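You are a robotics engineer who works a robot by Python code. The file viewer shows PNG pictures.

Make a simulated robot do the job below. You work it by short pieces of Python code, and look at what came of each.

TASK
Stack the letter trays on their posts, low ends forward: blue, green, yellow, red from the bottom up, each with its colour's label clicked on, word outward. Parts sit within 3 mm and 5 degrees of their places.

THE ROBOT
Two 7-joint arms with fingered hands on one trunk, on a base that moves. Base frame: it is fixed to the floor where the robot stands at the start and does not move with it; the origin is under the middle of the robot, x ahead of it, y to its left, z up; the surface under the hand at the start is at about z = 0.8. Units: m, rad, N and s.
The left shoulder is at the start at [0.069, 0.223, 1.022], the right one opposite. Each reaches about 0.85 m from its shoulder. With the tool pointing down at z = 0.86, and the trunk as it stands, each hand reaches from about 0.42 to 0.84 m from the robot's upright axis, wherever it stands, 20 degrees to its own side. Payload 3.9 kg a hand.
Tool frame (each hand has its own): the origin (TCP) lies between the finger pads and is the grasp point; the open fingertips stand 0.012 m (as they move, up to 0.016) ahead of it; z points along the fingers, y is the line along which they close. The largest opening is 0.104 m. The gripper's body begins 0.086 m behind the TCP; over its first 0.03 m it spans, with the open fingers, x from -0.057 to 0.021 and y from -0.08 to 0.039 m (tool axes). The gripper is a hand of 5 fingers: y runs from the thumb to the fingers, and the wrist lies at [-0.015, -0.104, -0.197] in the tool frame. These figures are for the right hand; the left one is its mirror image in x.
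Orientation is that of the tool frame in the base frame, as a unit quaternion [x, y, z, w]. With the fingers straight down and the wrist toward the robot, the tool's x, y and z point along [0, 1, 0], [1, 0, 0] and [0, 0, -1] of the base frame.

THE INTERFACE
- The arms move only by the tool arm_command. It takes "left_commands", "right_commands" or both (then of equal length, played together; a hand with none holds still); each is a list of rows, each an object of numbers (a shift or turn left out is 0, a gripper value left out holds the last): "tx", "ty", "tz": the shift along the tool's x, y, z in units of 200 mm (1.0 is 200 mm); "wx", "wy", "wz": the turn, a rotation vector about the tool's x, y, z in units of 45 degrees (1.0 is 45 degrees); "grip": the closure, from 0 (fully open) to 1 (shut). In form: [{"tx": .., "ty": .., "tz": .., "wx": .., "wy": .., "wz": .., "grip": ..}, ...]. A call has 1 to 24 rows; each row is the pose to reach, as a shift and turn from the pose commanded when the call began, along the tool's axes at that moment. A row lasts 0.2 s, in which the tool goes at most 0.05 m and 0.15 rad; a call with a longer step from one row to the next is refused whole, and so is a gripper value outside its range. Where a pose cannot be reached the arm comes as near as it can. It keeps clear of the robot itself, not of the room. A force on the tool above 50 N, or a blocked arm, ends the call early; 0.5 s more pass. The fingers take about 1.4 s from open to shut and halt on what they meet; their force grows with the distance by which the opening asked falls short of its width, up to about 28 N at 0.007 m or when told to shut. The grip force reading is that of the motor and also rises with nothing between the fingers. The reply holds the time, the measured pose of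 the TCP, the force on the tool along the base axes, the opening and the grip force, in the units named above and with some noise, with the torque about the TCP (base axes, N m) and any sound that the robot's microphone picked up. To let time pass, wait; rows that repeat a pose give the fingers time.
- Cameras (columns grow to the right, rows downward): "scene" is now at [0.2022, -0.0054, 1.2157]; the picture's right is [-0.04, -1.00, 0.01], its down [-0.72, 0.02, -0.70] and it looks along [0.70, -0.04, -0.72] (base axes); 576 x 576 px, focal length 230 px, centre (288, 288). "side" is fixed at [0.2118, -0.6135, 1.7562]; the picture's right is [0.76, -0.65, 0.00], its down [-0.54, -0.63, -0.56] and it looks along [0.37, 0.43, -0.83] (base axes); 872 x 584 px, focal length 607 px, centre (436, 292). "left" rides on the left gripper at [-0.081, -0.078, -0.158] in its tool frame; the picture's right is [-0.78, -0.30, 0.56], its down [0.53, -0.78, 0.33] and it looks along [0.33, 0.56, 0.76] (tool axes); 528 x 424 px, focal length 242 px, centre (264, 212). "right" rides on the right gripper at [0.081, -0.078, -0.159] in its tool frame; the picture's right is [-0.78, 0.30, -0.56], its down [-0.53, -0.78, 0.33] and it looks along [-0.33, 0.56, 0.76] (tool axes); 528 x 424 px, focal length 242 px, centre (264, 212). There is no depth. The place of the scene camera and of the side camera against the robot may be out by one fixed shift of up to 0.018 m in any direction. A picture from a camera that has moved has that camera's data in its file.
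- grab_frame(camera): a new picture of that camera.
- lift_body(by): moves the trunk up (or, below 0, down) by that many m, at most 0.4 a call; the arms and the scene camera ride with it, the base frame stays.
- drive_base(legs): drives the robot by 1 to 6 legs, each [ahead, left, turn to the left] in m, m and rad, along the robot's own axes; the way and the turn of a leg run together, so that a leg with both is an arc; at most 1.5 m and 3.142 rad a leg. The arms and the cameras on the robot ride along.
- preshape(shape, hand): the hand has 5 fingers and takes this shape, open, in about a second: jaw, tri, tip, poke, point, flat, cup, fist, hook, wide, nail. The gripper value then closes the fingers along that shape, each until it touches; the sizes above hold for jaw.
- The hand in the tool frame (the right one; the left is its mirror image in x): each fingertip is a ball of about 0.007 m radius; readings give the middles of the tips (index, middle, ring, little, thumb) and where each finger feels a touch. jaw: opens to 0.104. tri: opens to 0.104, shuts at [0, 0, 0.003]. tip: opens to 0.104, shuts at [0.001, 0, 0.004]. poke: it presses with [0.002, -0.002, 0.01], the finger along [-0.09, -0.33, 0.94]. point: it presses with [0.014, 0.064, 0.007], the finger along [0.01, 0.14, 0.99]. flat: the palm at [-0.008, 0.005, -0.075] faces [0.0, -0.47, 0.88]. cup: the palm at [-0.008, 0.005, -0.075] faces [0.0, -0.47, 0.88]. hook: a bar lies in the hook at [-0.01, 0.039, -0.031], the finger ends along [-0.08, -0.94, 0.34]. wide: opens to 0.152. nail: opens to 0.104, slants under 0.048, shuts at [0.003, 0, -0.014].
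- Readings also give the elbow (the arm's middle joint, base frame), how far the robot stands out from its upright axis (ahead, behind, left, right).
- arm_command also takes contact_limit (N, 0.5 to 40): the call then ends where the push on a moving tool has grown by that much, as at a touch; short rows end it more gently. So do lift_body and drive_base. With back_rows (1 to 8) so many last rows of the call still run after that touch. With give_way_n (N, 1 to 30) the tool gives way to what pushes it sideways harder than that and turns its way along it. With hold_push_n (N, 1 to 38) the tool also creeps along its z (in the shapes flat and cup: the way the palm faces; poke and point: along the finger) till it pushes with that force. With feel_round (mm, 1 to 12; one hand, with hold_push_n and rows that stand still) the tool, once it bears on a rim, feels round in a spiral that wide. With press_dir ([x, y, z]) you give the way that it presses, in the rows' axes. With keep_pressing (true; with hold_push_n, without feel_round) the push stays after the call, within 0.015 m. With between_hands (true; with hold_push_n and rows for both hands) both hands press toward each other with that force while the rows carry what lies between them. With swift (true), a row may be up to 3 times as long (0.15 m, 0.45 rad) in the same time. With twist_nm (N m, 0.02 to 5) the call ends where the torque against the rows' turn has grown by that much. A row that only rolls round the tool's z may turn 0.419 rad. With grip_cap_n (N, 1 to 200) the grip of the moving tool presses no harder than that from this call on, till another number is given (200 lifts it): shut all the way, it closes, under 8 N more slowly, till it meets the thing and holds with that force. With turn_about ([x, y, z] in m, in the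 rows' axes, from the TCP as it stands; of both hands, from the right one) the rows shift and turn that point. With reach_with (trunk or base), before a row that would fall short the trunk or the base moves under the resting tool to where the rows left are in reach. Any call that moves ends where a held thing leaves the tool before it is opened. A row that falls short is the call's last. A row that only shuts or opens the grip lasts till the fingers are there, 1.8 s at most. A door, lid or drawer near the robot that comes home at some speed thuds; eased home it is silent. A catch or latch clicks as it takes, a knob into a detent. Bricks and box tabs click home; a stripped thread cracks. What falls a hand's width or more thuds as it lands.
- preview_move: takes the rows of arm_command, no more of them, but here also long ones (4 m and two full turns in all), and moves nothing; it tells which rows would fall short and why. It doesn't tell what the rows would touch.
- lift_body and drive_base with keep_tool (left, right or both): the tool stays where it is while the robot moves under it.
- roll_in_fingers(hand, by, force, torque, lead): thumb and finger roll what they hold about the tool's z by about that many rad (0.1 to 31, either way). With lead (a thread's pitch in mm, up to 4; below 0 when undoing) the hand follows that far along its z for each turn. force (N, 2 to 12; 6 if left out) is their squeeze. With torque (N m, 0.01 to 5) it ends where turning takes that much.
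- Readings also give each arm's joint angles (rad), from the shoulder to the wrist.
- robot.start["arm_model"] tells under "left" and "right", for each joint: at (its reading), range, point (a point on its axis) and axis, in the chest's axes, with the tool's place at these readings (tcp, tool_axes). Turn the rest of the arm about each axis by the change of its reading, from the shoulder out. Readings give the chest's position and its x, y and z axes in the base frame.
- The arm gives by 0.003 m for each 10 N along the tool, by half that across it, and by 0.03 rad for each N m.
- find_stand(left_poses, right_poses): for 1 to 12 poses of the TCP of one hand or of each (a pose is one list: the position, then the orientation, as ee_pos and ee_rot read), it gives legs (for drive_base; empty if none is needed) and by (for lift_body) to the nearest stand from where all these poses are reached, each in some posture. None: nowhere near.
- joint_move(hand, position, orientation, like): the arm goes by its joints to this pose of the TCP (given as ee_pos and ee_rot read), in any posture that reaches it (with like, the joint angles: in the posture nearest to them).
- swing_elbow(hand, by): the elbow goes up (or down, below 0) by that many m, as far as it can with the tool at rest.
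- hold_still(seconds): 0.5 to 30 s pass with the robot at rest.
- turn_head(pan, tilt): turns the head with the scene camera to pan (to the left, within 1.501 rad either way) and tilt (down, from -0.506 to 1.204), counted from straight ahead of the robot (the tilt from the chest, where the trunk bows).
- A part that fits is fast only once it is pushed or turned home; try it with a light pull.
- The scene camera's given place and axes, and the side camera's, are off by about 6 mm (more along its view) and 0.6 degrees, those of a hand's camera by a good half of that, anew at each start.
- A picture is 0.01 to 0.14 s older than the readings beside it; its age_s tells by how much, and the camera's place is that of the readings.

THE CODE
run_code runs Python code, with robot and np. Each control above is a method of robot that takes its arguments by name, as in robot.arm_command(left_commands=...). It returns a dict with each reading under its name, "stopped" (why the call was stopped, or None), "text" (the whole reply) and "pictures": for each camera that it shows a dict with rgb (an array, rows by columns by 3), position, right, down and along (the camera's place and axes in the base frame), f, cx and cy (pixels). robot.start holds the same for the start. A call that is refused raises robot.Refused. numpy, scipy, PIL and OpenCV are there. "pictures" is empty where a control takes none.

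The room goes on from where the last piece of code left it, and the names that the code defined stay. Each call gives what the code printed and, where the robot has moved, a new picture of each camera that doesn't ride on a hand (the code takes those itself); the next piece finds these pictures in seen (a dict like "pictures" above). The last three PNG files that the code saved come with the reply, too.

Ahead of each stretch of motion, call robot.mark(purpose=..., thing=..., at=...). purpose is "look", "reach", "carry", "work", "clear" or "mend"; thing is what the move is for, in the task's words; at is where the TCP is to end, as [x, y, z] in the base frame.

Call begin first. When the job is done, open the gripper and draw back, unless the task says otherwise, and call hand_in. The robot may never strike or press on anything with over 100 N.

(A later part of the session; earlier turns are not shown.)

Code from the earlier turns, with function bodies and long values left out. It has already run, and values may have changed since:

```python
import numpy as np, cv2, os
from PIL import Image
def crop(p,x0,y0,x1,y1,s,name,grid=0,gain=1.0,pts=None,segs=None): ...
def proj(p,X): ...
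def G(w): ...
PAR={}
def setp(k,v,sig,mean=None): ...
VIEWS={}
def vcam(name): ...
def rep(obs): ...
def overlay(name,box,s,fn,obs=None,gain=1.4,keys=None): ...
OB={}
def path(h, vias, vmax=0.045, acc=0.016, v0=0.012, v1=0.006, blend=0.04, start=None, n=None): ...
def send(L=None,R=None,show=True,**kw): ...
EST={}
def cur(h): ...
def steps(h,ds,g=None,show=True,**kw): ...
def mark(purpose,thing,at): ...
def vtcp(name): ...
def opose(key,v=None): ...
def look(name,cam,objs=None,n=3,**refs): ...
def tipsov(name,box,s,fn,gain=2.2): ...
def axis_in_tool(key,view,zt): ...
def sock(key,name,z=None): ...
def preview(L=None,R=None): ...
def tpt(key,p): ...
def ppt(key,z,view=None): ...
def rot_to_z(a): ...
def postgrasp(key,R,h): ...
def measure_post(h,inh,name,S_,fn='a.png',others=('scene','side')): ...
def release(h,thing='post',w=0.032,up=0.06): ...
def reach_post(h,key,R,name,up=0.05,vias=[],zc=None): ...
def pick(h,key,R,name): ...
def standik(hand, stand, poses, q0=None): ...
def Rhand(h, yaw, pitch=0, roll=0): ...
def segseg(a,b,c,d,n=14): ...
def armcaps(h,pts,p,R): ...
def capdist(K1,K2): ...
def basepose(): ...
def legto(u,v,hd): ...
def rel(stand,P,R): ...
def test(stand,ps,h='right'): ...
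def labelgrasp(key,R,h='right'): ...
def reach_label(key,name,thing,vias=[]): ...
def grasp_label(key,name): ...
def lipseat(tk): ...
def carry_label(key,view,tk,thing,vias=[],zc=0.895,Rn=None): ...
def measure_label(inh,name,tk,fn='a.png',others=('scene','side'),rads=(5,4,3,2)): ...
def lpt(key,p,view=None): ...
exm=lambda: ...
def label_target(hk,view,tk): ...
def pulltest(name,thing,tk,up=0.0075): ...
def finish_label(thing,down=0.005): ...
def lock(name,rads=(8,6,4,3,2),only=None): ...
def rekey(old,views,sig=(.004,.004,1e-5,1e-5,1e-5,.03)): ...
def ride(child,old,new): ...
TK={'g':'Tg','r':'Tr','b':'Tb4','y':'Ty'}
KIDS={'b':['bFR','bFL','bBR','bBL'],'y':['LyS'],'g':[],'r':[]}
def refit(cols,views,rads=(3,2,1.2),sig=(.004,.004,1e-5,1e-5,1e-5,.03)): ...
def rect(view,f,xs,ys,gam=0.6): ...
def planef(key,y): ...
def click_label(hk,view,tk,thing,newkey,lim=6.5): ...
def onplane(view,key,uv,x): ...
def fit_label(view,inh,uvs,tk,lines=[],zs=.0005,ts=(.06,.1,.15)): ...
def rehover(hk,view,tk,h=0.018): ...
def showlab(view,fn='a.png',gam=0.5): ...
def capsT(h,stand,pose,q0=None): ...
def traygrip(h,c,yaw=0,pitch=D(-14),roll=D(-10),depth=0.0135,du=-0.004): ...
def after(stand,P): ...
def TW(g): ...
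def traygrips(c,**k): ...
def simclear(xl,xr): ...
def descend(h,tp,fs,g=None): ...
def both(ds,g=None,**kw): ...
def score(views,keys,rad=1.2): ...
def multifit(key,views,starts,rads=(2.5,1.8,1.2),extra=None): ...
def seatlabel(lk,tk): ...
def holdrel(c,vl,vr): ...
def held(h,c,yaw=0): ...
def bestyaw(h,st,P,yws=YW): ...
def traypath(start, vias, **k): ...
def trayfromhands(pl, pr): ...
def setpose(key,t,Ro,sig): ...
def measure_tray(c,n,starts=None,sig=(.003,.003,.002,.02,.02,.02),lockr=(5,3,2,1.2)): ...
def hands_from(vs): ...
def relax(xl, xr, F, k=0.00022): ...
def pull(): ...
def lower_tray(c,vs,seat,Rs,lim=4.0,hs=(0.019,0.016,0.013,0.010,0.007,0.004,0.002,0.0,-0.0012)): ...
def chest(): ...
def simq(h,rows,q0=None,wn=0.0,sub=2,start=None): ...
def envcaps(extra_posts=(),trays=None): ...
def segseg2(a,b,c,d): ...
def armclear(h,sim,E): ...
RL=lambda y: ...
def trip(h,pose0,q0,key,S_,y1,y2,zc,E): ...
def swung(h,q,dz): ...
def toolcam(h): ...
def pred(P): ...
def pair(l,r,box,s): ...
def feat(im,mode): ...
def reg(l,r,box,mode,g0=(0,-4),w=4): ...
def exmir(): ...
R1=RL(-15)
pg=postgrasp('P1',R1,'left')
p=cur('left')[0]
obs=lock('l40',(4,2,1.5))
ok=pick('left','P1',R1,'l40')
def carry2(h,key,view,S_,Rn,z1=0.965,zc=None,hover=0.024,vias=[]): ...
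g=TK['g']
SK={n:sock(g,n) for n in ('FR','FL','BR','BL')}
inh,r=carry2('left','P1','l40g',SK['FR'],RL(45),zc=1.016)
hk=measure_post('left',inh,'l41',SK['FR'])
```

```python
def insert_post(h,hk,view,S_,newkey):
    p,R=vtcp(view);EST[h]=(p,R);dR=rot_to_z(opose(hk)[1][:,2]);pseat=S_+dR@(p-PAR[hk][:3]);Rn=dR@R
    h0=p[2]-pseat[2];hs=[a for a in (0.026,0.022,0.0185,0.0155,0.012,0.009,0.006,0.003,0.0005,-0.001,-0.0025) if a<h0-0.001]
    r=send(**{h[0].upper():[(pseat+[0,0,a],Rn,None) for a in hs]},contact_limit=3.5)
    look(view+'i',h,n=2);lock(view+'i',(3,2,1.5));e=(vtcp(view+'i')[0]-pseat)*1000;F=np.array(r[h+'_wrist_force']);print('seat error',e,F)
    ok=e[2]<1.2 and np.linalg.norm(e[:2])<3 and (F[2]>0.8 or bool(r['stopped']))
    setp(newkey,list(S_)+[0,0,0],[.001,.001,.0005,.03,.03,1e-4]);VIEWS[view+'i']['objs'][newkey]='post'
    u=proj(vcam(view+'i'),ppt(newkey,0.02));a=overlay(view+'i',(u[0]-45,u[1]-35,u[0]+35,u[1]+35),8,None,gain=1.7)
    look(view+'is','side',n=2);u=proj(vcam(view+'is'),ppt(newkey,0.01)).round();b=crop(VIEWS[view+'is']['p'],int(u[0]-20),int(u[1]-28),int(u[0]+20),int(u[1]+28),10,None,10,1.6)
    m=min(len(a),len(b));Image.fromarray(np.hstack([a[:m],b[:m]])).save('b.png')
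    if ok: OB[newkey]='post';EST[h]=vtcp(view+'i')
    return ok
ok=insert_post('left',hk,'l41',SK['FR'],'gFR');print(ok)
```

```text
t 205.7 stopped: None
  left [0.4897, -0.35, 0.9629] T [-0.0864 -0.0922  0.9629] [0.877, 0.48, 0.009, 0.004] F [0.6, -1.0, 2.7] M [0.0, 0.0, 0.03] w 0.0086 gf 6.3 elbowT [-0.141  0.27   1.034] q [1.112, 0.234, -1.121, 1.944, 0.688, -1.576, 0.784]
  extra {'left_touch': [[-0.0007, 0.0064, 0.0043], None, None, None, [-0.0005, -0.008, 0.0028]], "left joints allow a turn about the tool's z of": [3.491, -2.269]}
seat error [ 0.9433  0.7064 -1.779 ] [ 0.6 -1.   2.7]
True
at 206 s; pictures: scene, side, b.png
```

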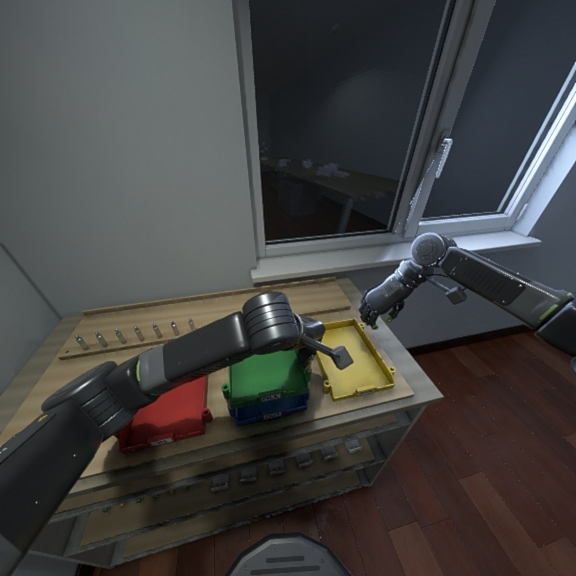

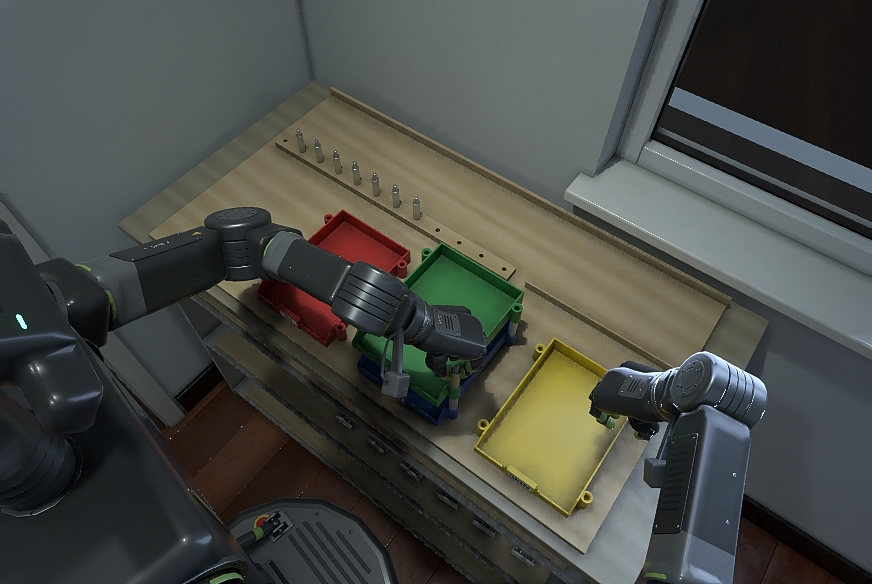

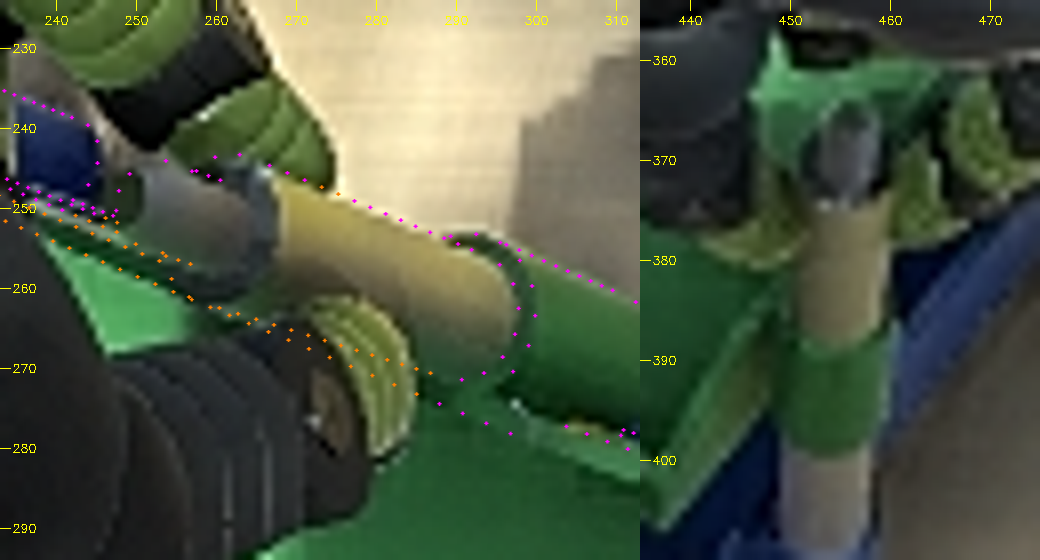

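```python
def reach2(h,key,R,name,up=0.056,vias=[],zc=0.945):
    pg=postgrasp(key,R,h);p,R0=cur(h);mark('reach','post',pg)
    x=path(h,[(p+[0,0,up],R0,None)]+vias+[(np.r_[pg[:2],zc],R,None),(pg+[0,0,0.022],None,0.032)],v0=0.008,blend=0.03)
    E=envcaps();c=armclear(h,simq(h,x,sub=1),E).min()
    cp=min(segseg(a[0]+a[1]@[0,-.022,.004],a[0]+a[1]@[0,.022,.004],c_,d_,6)-s_-0.008 for a in x[3:-4] for c_,d_,s_ in E)
    print('rows',len(x),'arm clear %.3f tips clear %.3f'%(c,cp));assert c>0.02 and cp>0.008
    r=send(**{h[0].upper():x});look(name,h,n=3);obs=lock(name,(4,2,1.5));rep(obs);off=(vtcp(name)[0]-pg)*1000;print('off',off);return off,obs
def fetch(key,y1,name,**k):
    release('left');off,obs=reach2('left',key,RL(y1),name,**k)
    a=tipsov(name,(220,200,380,300),6,None,gain=1.5);ok=False
    if np.linalg.norm(off[:2])<5 and np.median(np.abs(np.concatenate([o['r'] for o in obs])))<0.5:
        ok=pick('left',key,RL(y1),name);a=np.hstack([a,tipsov(name+'g',(210,200,320,300),6,None,gain=1.5)])
    Image.fromarray(a).save('a.png');return ok
KIDS['g'].append('gFR')
ok=fetch('P2',-12,'l42');print(ok)
```

```text
rows 21 arm clear 0.085 tips clear 0.052
t 212.8 stopped: None
  left [0.6377, 0.3076, 0.8848] T [0.2    0.518  0.8848] [0.544, 0.839, -0.003, 0.002] F [-0.6, 0.4, -0.8] M [-0.02, -0.06, 0.01] w 0.0295 gf 0.1 elbowT [-0.209  0.482  1.078] q [0.998, 0.909, -0.653, 0.862, 0.927, -0.993, 0.183]
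  extra {"left joints allow a turn about the tool's z of": [0.524, -1.222]}
l42 161 med|r| 0.35; 
off [-0.5595  0.2095 20.6957]
t 215.2 stopped: None
  left [0.6394, 0.3057, 0.8629] T [0.2012 0.5158 0.8629] [0.54, 0.842, 0.001, -0.001] F [0.4, 0.0, 0.1] M [-0.02, 0.02, 0.02] w 0.0077 gf 6.2 elbowT [-0.206  0.475  1.068] q [0.976, 0.883, -0.658, 0.831, 0.906, -0.948, 0.195]
  extra {'left_mean force': [0.03, 0.05, 0.11], 'left_touch': [[-0.0011, 0.0046, 0.0045], None, None, None, [0.0004, -0.0094, 0.0031]], 'right_mean force': [-0.38, 0.05, 0.21], "left joints allow a turn about the tool's z of": [0.524, -1.047]}
[[-0.0013, 0.0091, 0.0048], [0.0092, -0.0032, -0.0521], [0.0253, -0.0071, -0.0599], [0.0347, -0.0085, -0.0664], [0.0003, -0.0139, 0.0029]]
in tool [ 1.8539 -0.0069  4.5   ]
False
at 215 s; pictures: scene, side, a.png
```

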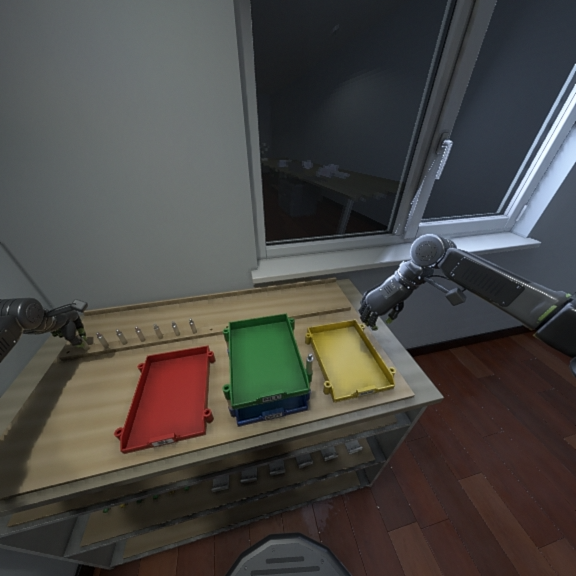

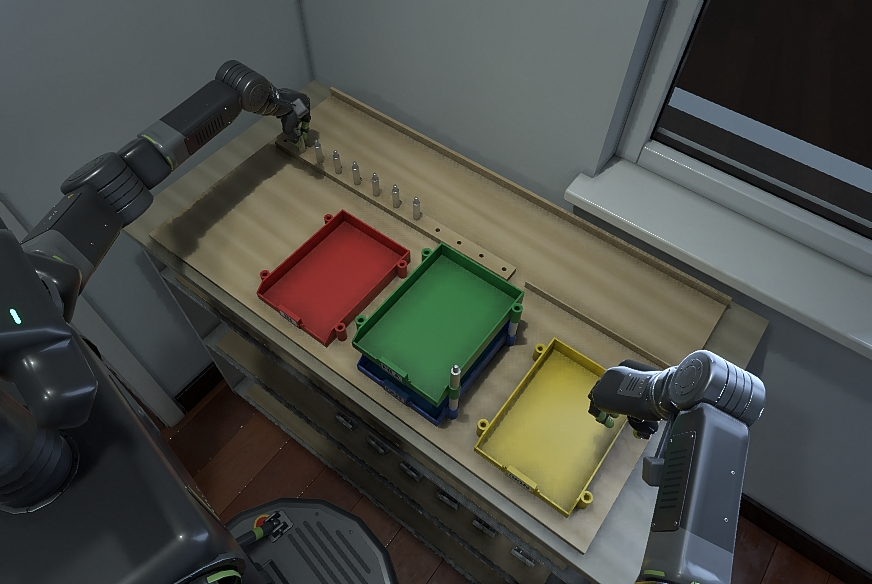

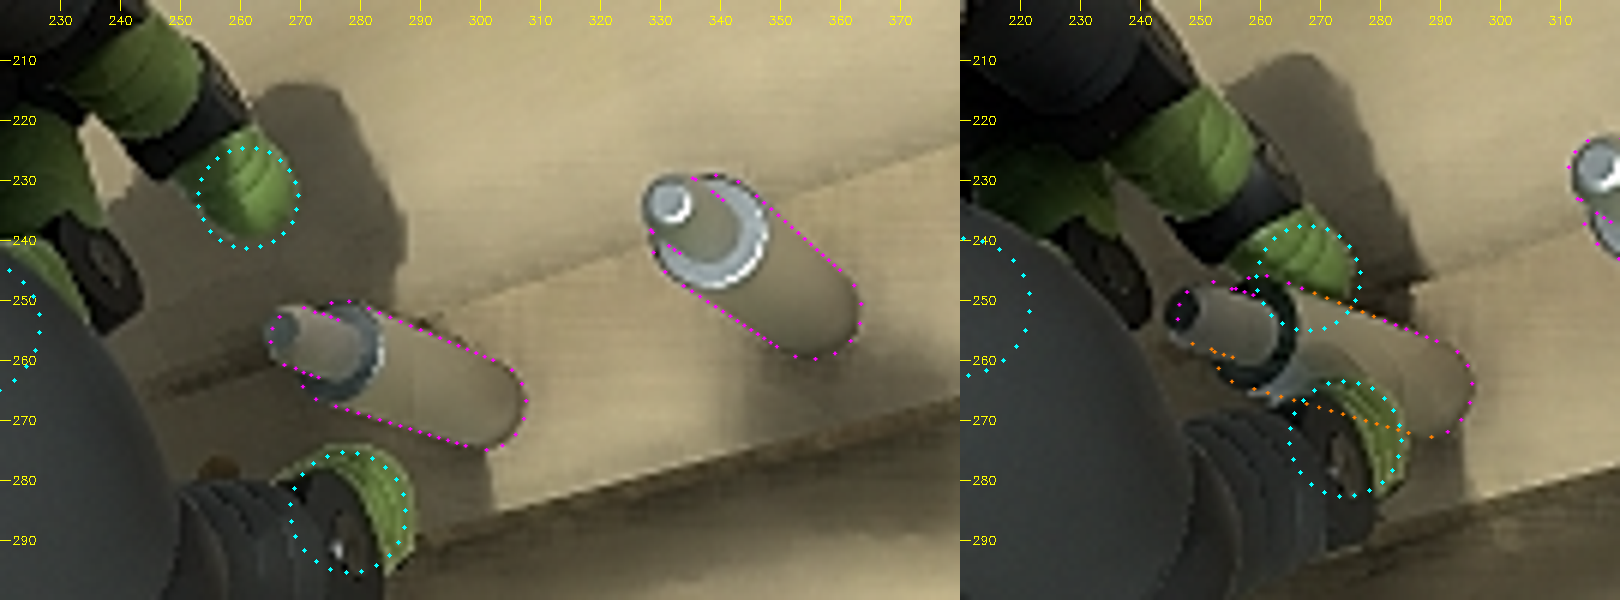

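```python
def recentre(h,key,R,view,name):
    p,Rr=vtcp(view);EST[h]=(p,Rr);pg=postgrasp(key,R,h);pg[2]=p[2];mark('mend','post',pg)
    send(**{h[0].upper():[(p,Rr,G(0.021)),(p,Rr,G(0.021)),((p+pg)/2,Rr,None),(pg,Rr,None)]},show=False)
    r=steps(h,[(0,0,0)],1.0,grip_cap_n=6);print(r[h+'_fingertips'])
    look(name,h,n=2);lock(name,(3,2,1.5));a=axis_in_tool(key,name,0.0045);print('in tool',a*1000);tipsov(name,(200,200,320,300),8,'a.png',gain=1.5)
recentre('left','P2',RL(-12),'l42g','l42r')
```

```text
t 218.2 stopped: None
  left [0.6389, 0.308, 0.8618] T [0.2012 0.5182 0.8618] [0.54, 0.842, 0.001, -0.001] F [-0.9, -0.4, 0.1] M [-0.02, 0.02, 0.02] w 0.0123 gf 5.8 elbowT [-0.206  0.475  1.067] q [0.979, 0.881, -0.656, 0.815, 0.909, -0.942, 0.182]
  extra {'left_mean force': [0.17, -0.08, 0.13], 'left_touch': [[0.0, 0.0081, 0.0034], None, None, None, [0.0003, -0.0067, 0.0032]], 'right_mean force': [0.02, -0.08, -0.06], "left joints allow a turn about the tool's z of": [0.524, -1.047]}
[[-0.0016, 0.0118, 0.0029], [0.0091, -0.0036, -0.0505], [0.0254, -0.0066, -0.0581], [0.0364, -0.0083, -0.0645], [0.0003, -0.0122, 0.0036]]
in tool [-0.5334 -0.4133  4.5   ]
at 218 s; pictures: scene, side, a.png
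```

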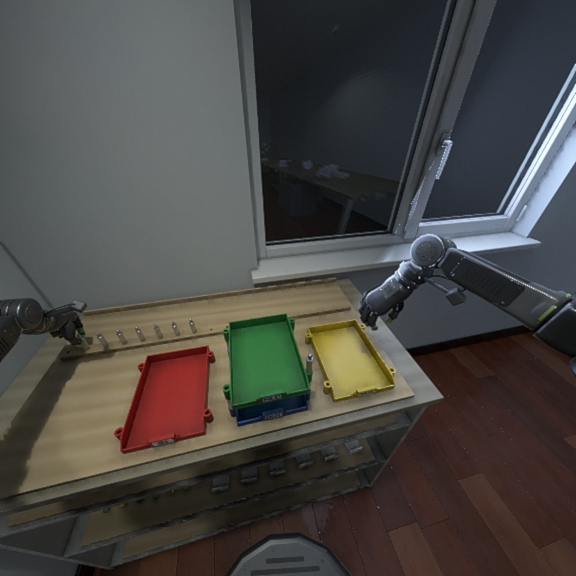

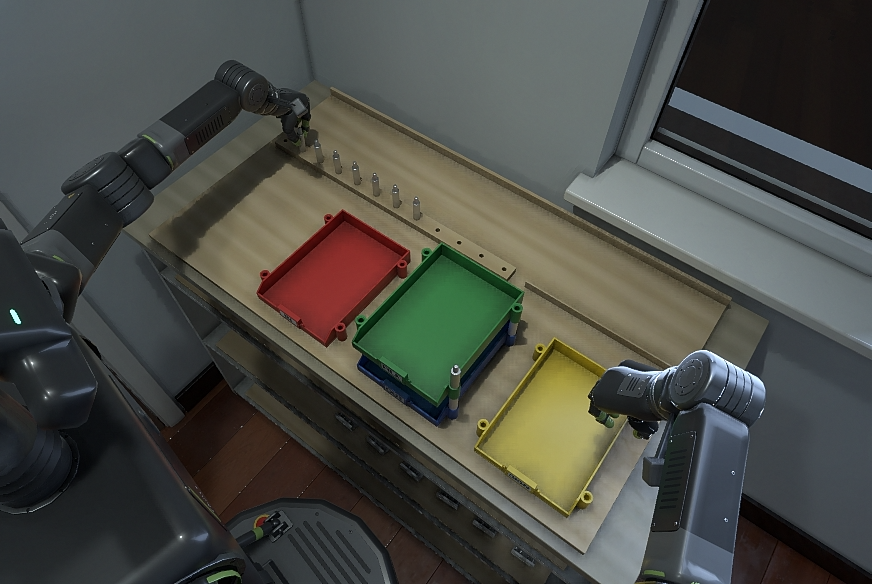

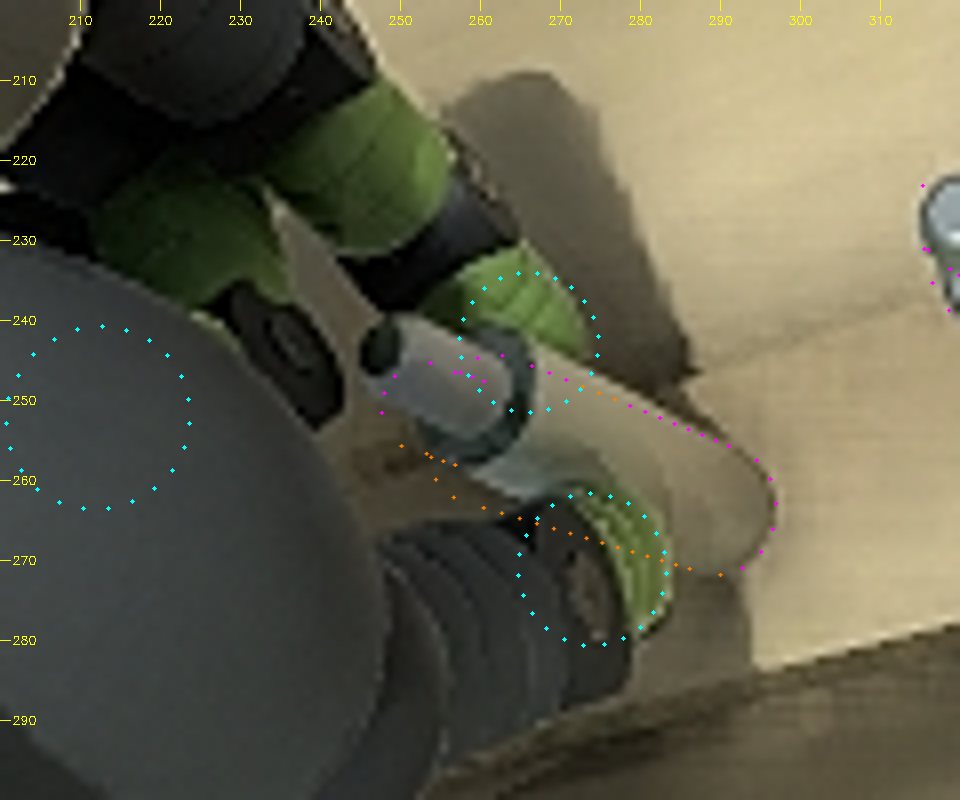

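```python
inh,r=carry2('left','P2','l42r',SK['BR'],RL(45),zc=1.016)
def pinch_inh(inh,r,h='left'):
    t=r[h+'_touch'];tp=r[h+'_fingertips'];y=(t[0][1]+t[4][1]+tp[0][1]+tp[4][1])/4+0.0011;o=inh.copy();o[1]=y;return o
print(pinch_inh(inh,r))
hk=measure_post('left',pinch_inh(inh,r),'l43',SK['BR'])
```

```text
rows 21 arm clear 0.095 post clear 0.019
t 223.6 stopped: None
  left [0.6546, -0.3122, 0.9856] T [ 0.0828 -0.0908  0.9856] [0.876, 0.482, 0.0, 0.003] F [0.0, -0.4, -0.1] M [0.06, 0.0, 0.03] w 0.0095 gf 5.8 elbowT [-0.121  0.247  1.077] q [1.253, 0.157, -0.97, 1.309, 0.852, -1.342, 0.323]
  extra {'left_touch': [[0.0004, 0.0077, 0.0036], None, None, None, [-0.0008, -0.0063, 0.0028]], "left joints allow a turn about the tool's z of": [1.047, -1.745]}
[-0.0006  0.0015  0.0358]
l43 44 med|r| 0.17; scenel43 27 med|r| 0.47; sidel43 34 med|r| 0.22; 
tip-socket [-2.0575  3.2216  9.3551] axis [ 0.0724 -0.0596  0.9956] sd [0.2858 0.1424 0.416  3.6272 7.7873 0.1   ] in tool [-1.4613  1.6749  4.5   ] [-0.6246  1.45   35.759 ]
at 224 s; pictures: scene, side, a.png
```

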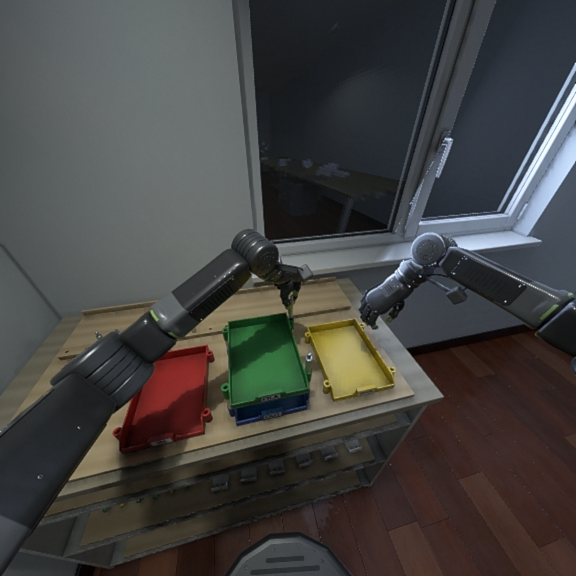

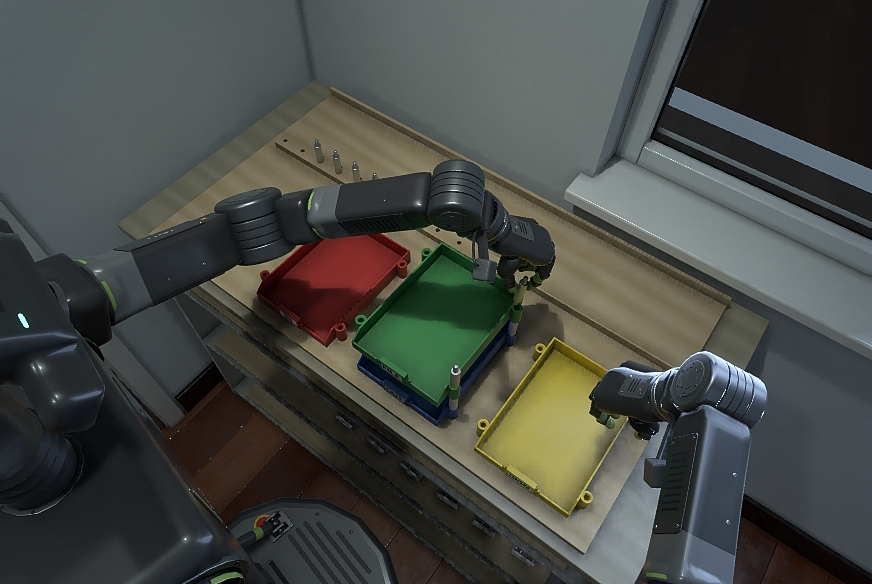

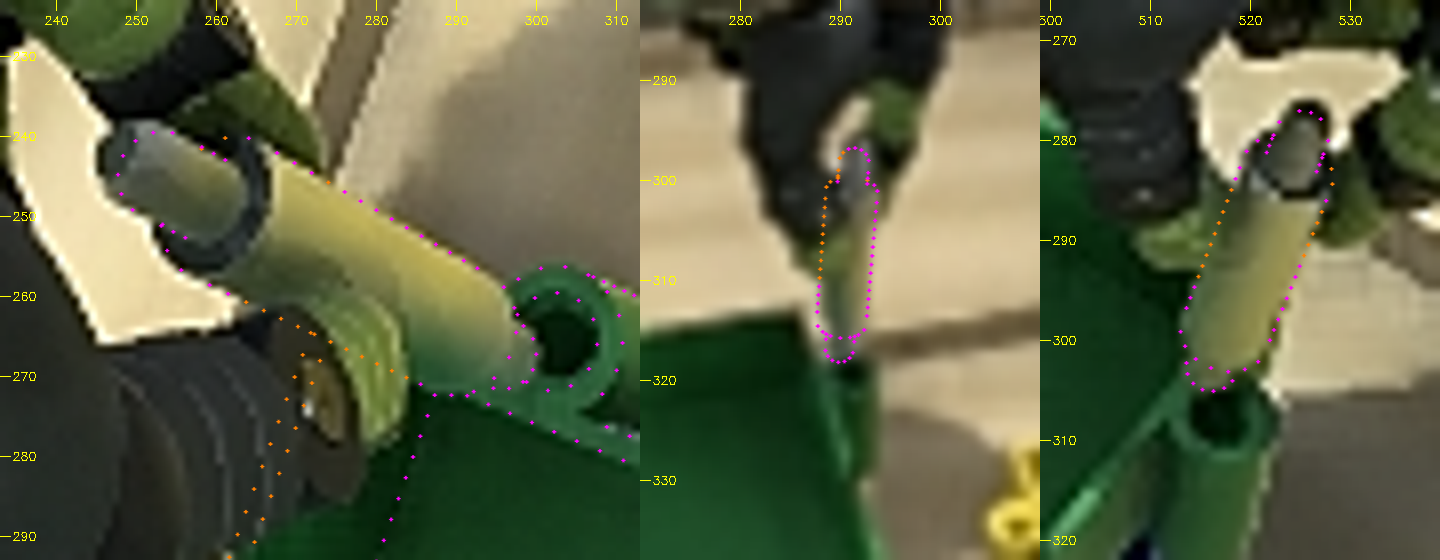

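```python
ok=insert_post('left',hk,'l43',SK['BR'],'gBR');print(ok)
```

```text
t 225.7 stopped: None
  left [0.6542, -0.3134, 0.9595] T [ 0.0821 -0.0919  0.9595] [0.876, 0.481, 0.016, 0.045] F [-0.5, 0.1, 1.4] M [0.02, 0.03, -0.03] w 0.01 gf 5.8 elbowT [-0.131  0.262  1.054] q [1.171, 0.208, -0.991, 1.391, 0.791, -1.216, 0.361]
  extra {'left_touch': [[-0.0014, 0.007, 0.0037], None, None, None, [-0.0011, -0.0059, 0.0037]], "left joints allow a turn about the tool's z of": [1.222, -1.92]}
seat error [ 1.1337 -1.0259 -2.0546] [-0.5  0.1  1.4]
True
at 226 s; pictures: scene, side, b.png
```

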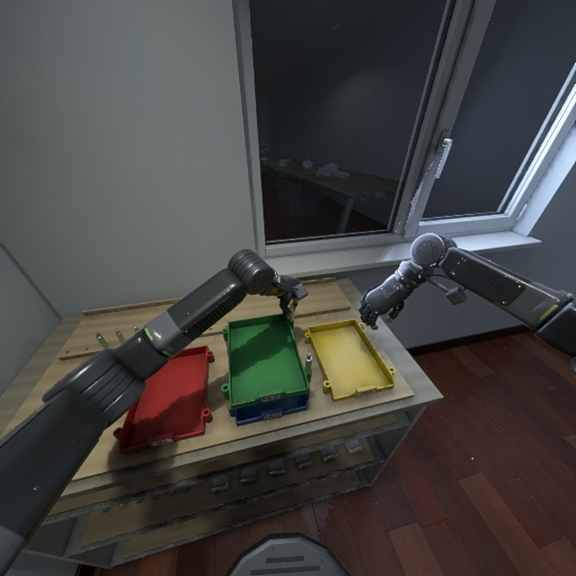

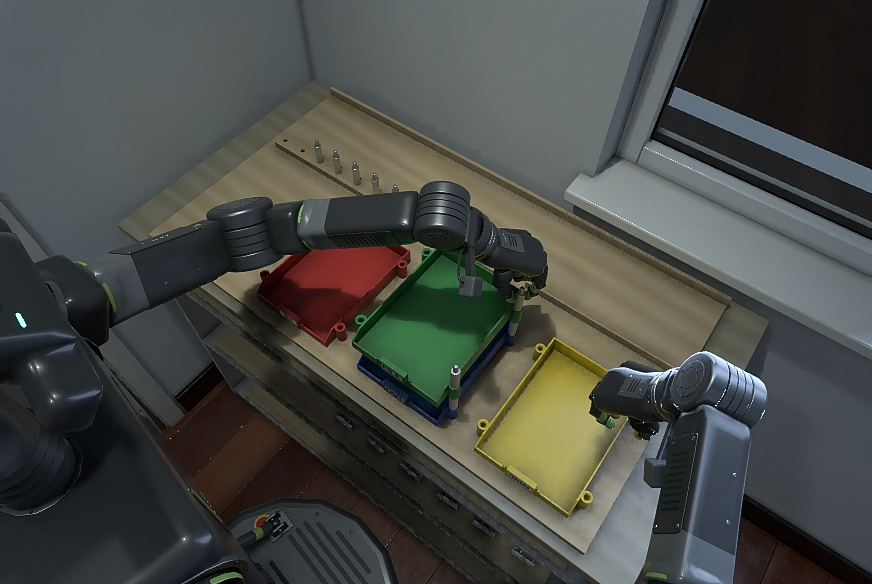

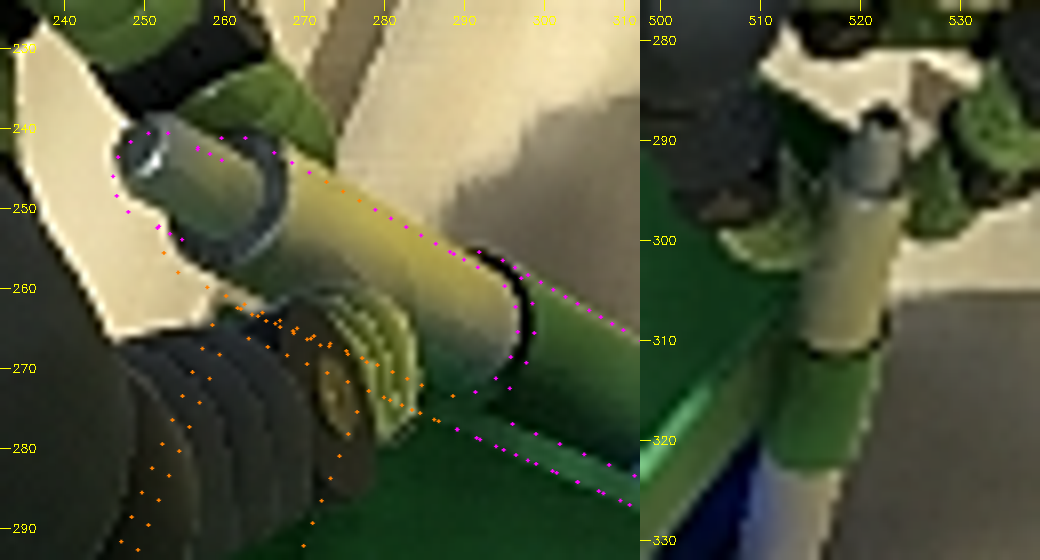

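```python
def reach2(h,key,R,name,up=0.056,vias=[],zc=0.945,hov=0.007):
    pg=postgrasp(key,R,h);p,R0=cur(h);mark('reach','post',pg)
    x=path(h,[(p+[0,0,up],R0,None)]+vias+[(np.r_[pg[:2],zc],R,0.032),(pg+[0,0,hov],None,0.032)],v0=0.008,v1=0.003,blend=0.03)
    E=envcaps();c=armclear(h,simq(h,x,sub=1),E).min()
    cp=min(segseg(a[0]+a[1]@[0,-.022,.004],a[0]+a[1]@[0,.022,.004],c_,d_,6)-s_-0.008 for a in x[3:] if a[0][2]>pg[2]+0.055 for c_,d_,s_ in E)
    print('rows',len(x),'arm clear %.3f tips clear %.3f'%(c,cp));assert c>0.02 and cp>0.008
    r=send(**{h[0].upper():x});look(name,h,n=3);obs=lock(name,(4,2,1.5));rep(obs);off=(vtcp(name)[0]-pg)*1000;print('off',off);return off,obs
def grasp_post(h,key,R,view,cap=6):
    EST[h]=vtcp(view);p=EST[h][0];pg=postgrasp(key,R,h)
    send(**{h[0].upper():[(np.r_[pg[:2],pg[2]+f*(p[2]-pg[2])],EST[h][1],None) for f in (0.35,0.0)]},show=False)
    r=steps(h,[(0,0,0)],1.0,grip_cap_n=cap);print(r[h+'_fingertips']);return r
KIDS['g'].append('gBR')
ok=fetch('P3',-5,'l44');print(ok)
```

```text
rows 20 arm clear 0.082 tips clear 0.041
t 232.5 stopped: None
  left [0.65, 0.2591, 0.8728] T [0.2015 0.468  0.8728] [0.593, 0.805, 0.003, -0.002] F [0.6, 0.7, 0.4] M [0.03, -0.02, 0.03] w 0.0326 gf 0.0 elbowT [-0.207  0.476  1.065] q [0.97, 0.895, -0.695, 0.972, 0.942, -0.988, 0.187]
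  extra {"left joints allow a turn about the tool's z of": [0.698, -1.396]}
l44 144 med|r| 0.44; 
off [-0.2337  1.4385 11.6614]
t 234.8 stopped: None
  left [0.6509, 0.257, 0.8622] T [0.202  0.4658 0.8622] [0.593, 0.805, 0.003, -0.002] F [0.5, 0.5, 0.6] M [-0.02, 0.0, 0.05] w 0.011 gf 6.2 elbowT [-0.208  0.473  1.064] q [0.956, 0.883, -0.695, 0.958, 0.937, -0.965, 0.187]
  extra {'left_mean force': [-0.21, -0.04, 0.03], 'left_touch': [[-0.0016, 0.0062, 0.0032], None, None, None, [0.0009, -0.0082, 0.0029]], 'right_mean force': [-0.03, -0.01, -0.07], "left joints allow a turn about the tool's z of": [0.698, -1.396]}
[[-0.0007, 0.0111, 0.0045], [0.0087, -0.0045, -0.0512], [0.0253, -0.0072, -0.0602], [0.0361, -0.0073, -0.0657], [-0.0002, -0.0137, 0.0037]]
in tool [-0.4426 -1.0501  4.5   ]
True
at 235 s; pictures: scene, side, a.png
```

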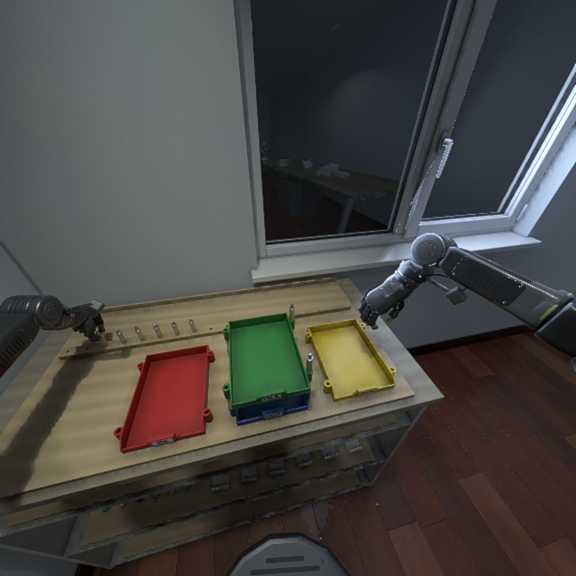

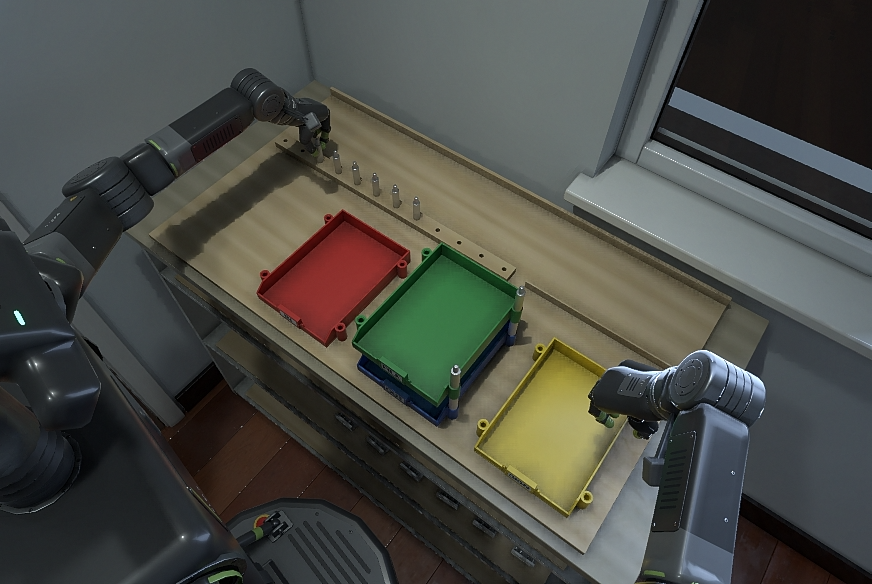

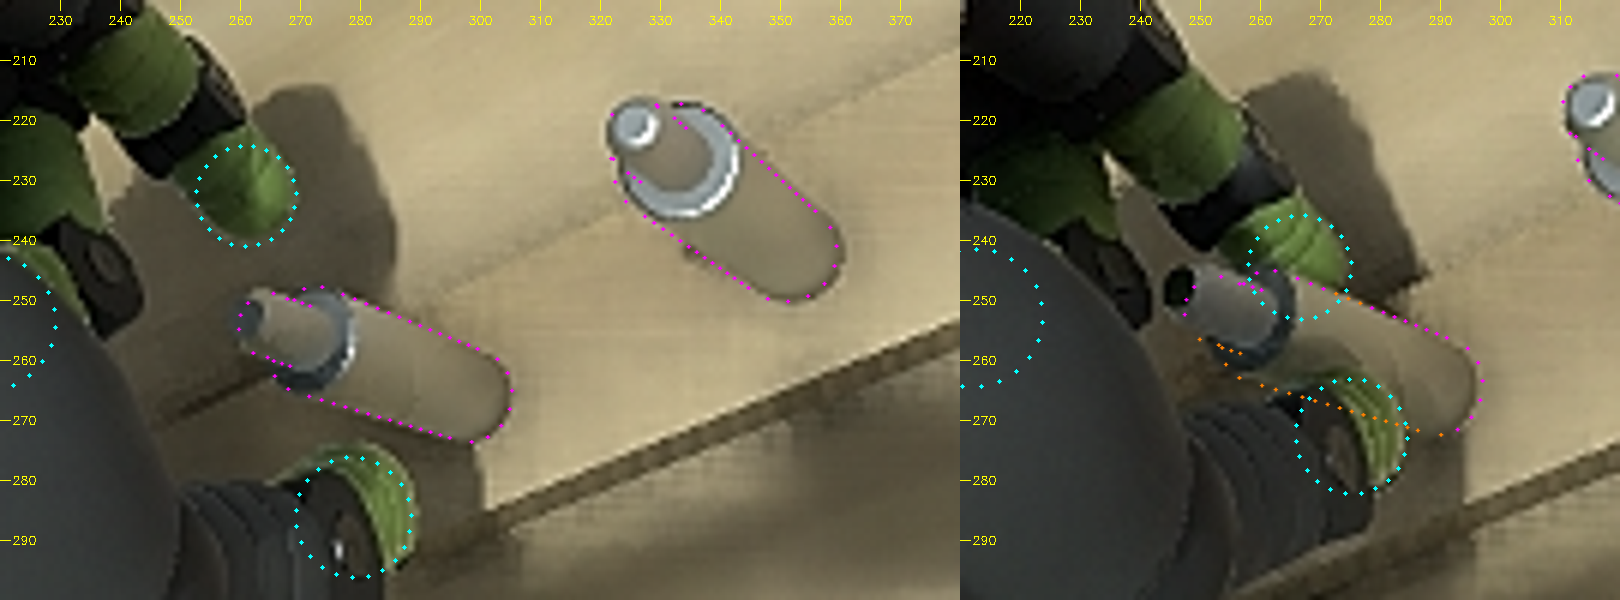

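```python
def carry2(h,key,view,S_,Rn,z1=0.965,zc=None,hover=0.024,vias=[]):
    p,R=vtcp(view);EST[h]=(p,R);inh=R.T@(PAR[key][:3]-p);tgt=S_-Rn@inh;zc=zc or tgt[2]+0.047
    x=path(h,[(np.r_[p[:2],z1],R,None)]+vias+[(np.r_[tgt[:2],zc],Rn,None),(tgt+[0,0,hover],None,None)],v0=0.005,v1=0.004,blend=0.035)
    kind=OB.pop(key);E=envcaps();OB[key]=kind;c=armclear(h,simq(h,x,sub=1),E).min()
    cp=min(segseg(a[0]+a[1]@inh+[0,0,-0.013],a[0]+a[1]@inh+[0,0,0.04],c_,d_,4)-s_-0.007 for a in x[3:-3] for c_,d_,s_ in E)
    pv=preview(**{h[0].upper():[a[:2] for a in x[-24:]]})
    print('rows',len(x),'arm clear %.3f post clear %.3f'%(c,cp),pv[:21]);assert c>0.02 and cp>0.008 and pv.startswith('every'),pv
    OB.pop(key);mark('carry','post',tgt);return inh,send(**{h[0].upper():x})
inh,r=carry2('left','P3','l44g',SK['FL'],RL(45),zc=1.016)
hk=measure_post('left',pinch_inh(inh,r),'l45',SK['FL'])
```

```text
rows 18 arm clear 0.097 post clear 0.037 every row is in reach
t 239.6 stopped: None
  left [0.4499, -0.1713, 0.9855] T [-0.0867  0.0909  0.9855] [0.877, 0.48, -0.002, 0.004] F [-0.5, 0.5, -0.3] M [-0.02, 0.01, 0.0] w 0.0116 gf 6.2 elbowT [-0.19   0.445  1.048] q [0.977, 0.784, -0.834, 2.293, 0.998, -1.515, 0.616]
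  extra {'left_touch': [[-0.0014, 0.0074, 0.0023], None, None, None, [0.0, -0.0068, 0.0024]], "left joints allow a turn about the tool's z of": [3.665, -2.094]}
l45 42 med|r| 0.16; scenel45 23 med|r| 0.40; sidel45 33 med|r| 0.21; 
tip-socket [ 0.0558 -0.1718  9.8029] axis [ 0.022  -0.0034  0.9998] sd [0.22   0.1377 0.3379 3.713  5.2802 0.1   ] in tool [-0.5193 -0.1667  4.5   ] [-0.6478  0.6    35.3464]
at 240 s; pictures: scene, side, a.png
```

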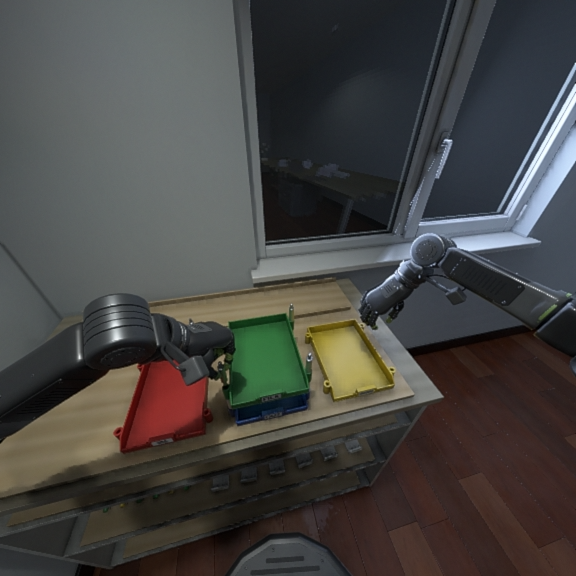

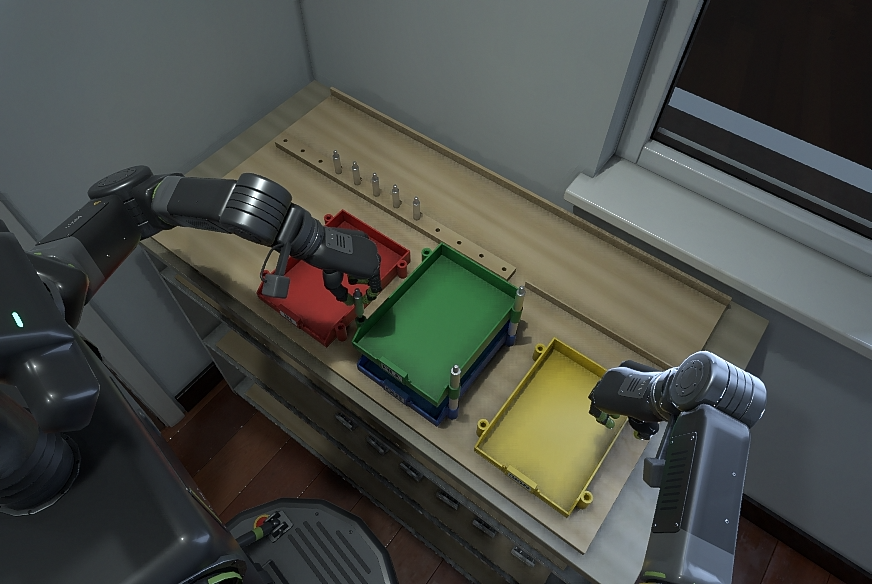

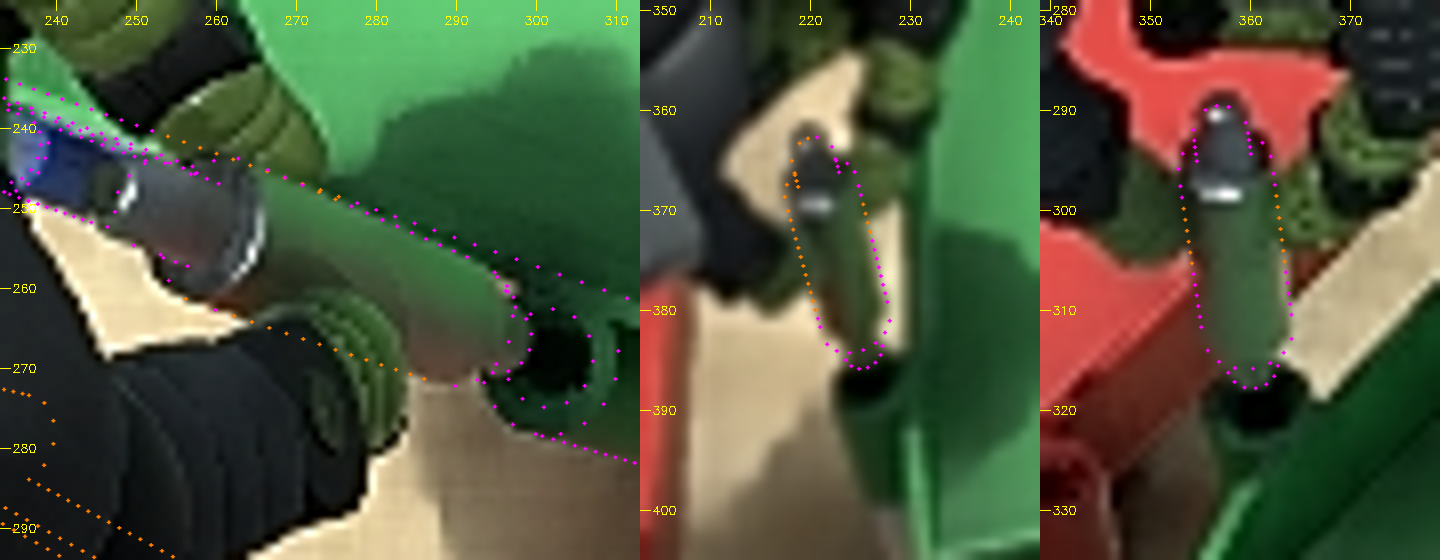

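```python
ok=insert_post('left',hk,'l45',SK['FL'],'gFL');print(ok)
if ok:
    KIDS['g'].append('gFL');ok=fetch('P4',0,'l46');print(ok)
```

```text
t 241.7 stopped: None
  left [0.4506, -0.1713, 0.9603] T [-0.086   0.0908  0.9603] [0.877, 0.48, 0.007, 0.008] F [0.0, -0.4, 1.6] M [0.0, -0.02, -0.01] w 0.0116 gf 5.6 elbowT [-0.203  0.455  1.04 ] q [0.908, 0.805, -0.862, 2.306, 0.911, -1.45, 0.606]
  extra {'left_touch': [[-0.0007, 0.0069, 0.0046], None, None, None, [0.0003, -0.0057, 0.0031]], "left joints allow a turn about the tool's z of": [3.84, -1.92]}
seat error [ 0.8535  0.2998 -2.0533] [ 0.  -0.4  1.6]
True
rows 17 arm clear 0.082 tips clear 0.039
t 248.1 stopped: None
  left [0.6614, 0.207, 0.8719] T [0.2014 0.4147 0.8719] [0.626, 0.78, 0.002, -0.001] F [0.0, 0.2, 0.2] M [-0.01, 0.0, 0.02] w 0.0321 gf 0.0 elbowT [-0.204  0.469  1.052] q [0.942, 0.853, -0.686, 1.072, 0.902, -1.019, 0.218]
  extra {"left joints allow a turn about the tool's z of": [0.698, -1.571]}
l46 268 med|r| 0.16; 
off [-0.4357  0.0669  6.7298]
t 250.1 stopped: None
  left [0.6614, 0.2064, 0.865] T [0.2013 0.4141 0.865 ] [0.626, 0.78, 0.002, -0.001] F [-1.1, -1.2, 0.4] M [-0.02, -0.04, 0.03] w 0.0101 gf 6.3 elbowT [-0.204  0.463  1.05 ] q [0.937, 0.846, -0.688, 1.056, 0.901, -1.005, 0.211]
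  extra {'left_mean force': [0.04, -0.18, 0.07], 'left_touch': [[-0.0017, 0.0057, 0.0045], None, None, None, [-0.0016, -0.0086, 0.0029]], 'right_mean force': [-0.09, 0.05, 0.22], "left joints allow a turn about the tool's z of": [0.698, -1.571]}
[[-0.0018, 0.0114, 0.0031], [0.008, -0.0027, -0.0485], [0.0246, -0.0072, -0.0568], [0.0355, -0.0072, -0.064], [-0.0002, -0.0129, 0.0028]]
in tool [-0.093  -0.1057  4.5   ]
True
at 250 s; pictures: scene, side, b.png, a.png
```

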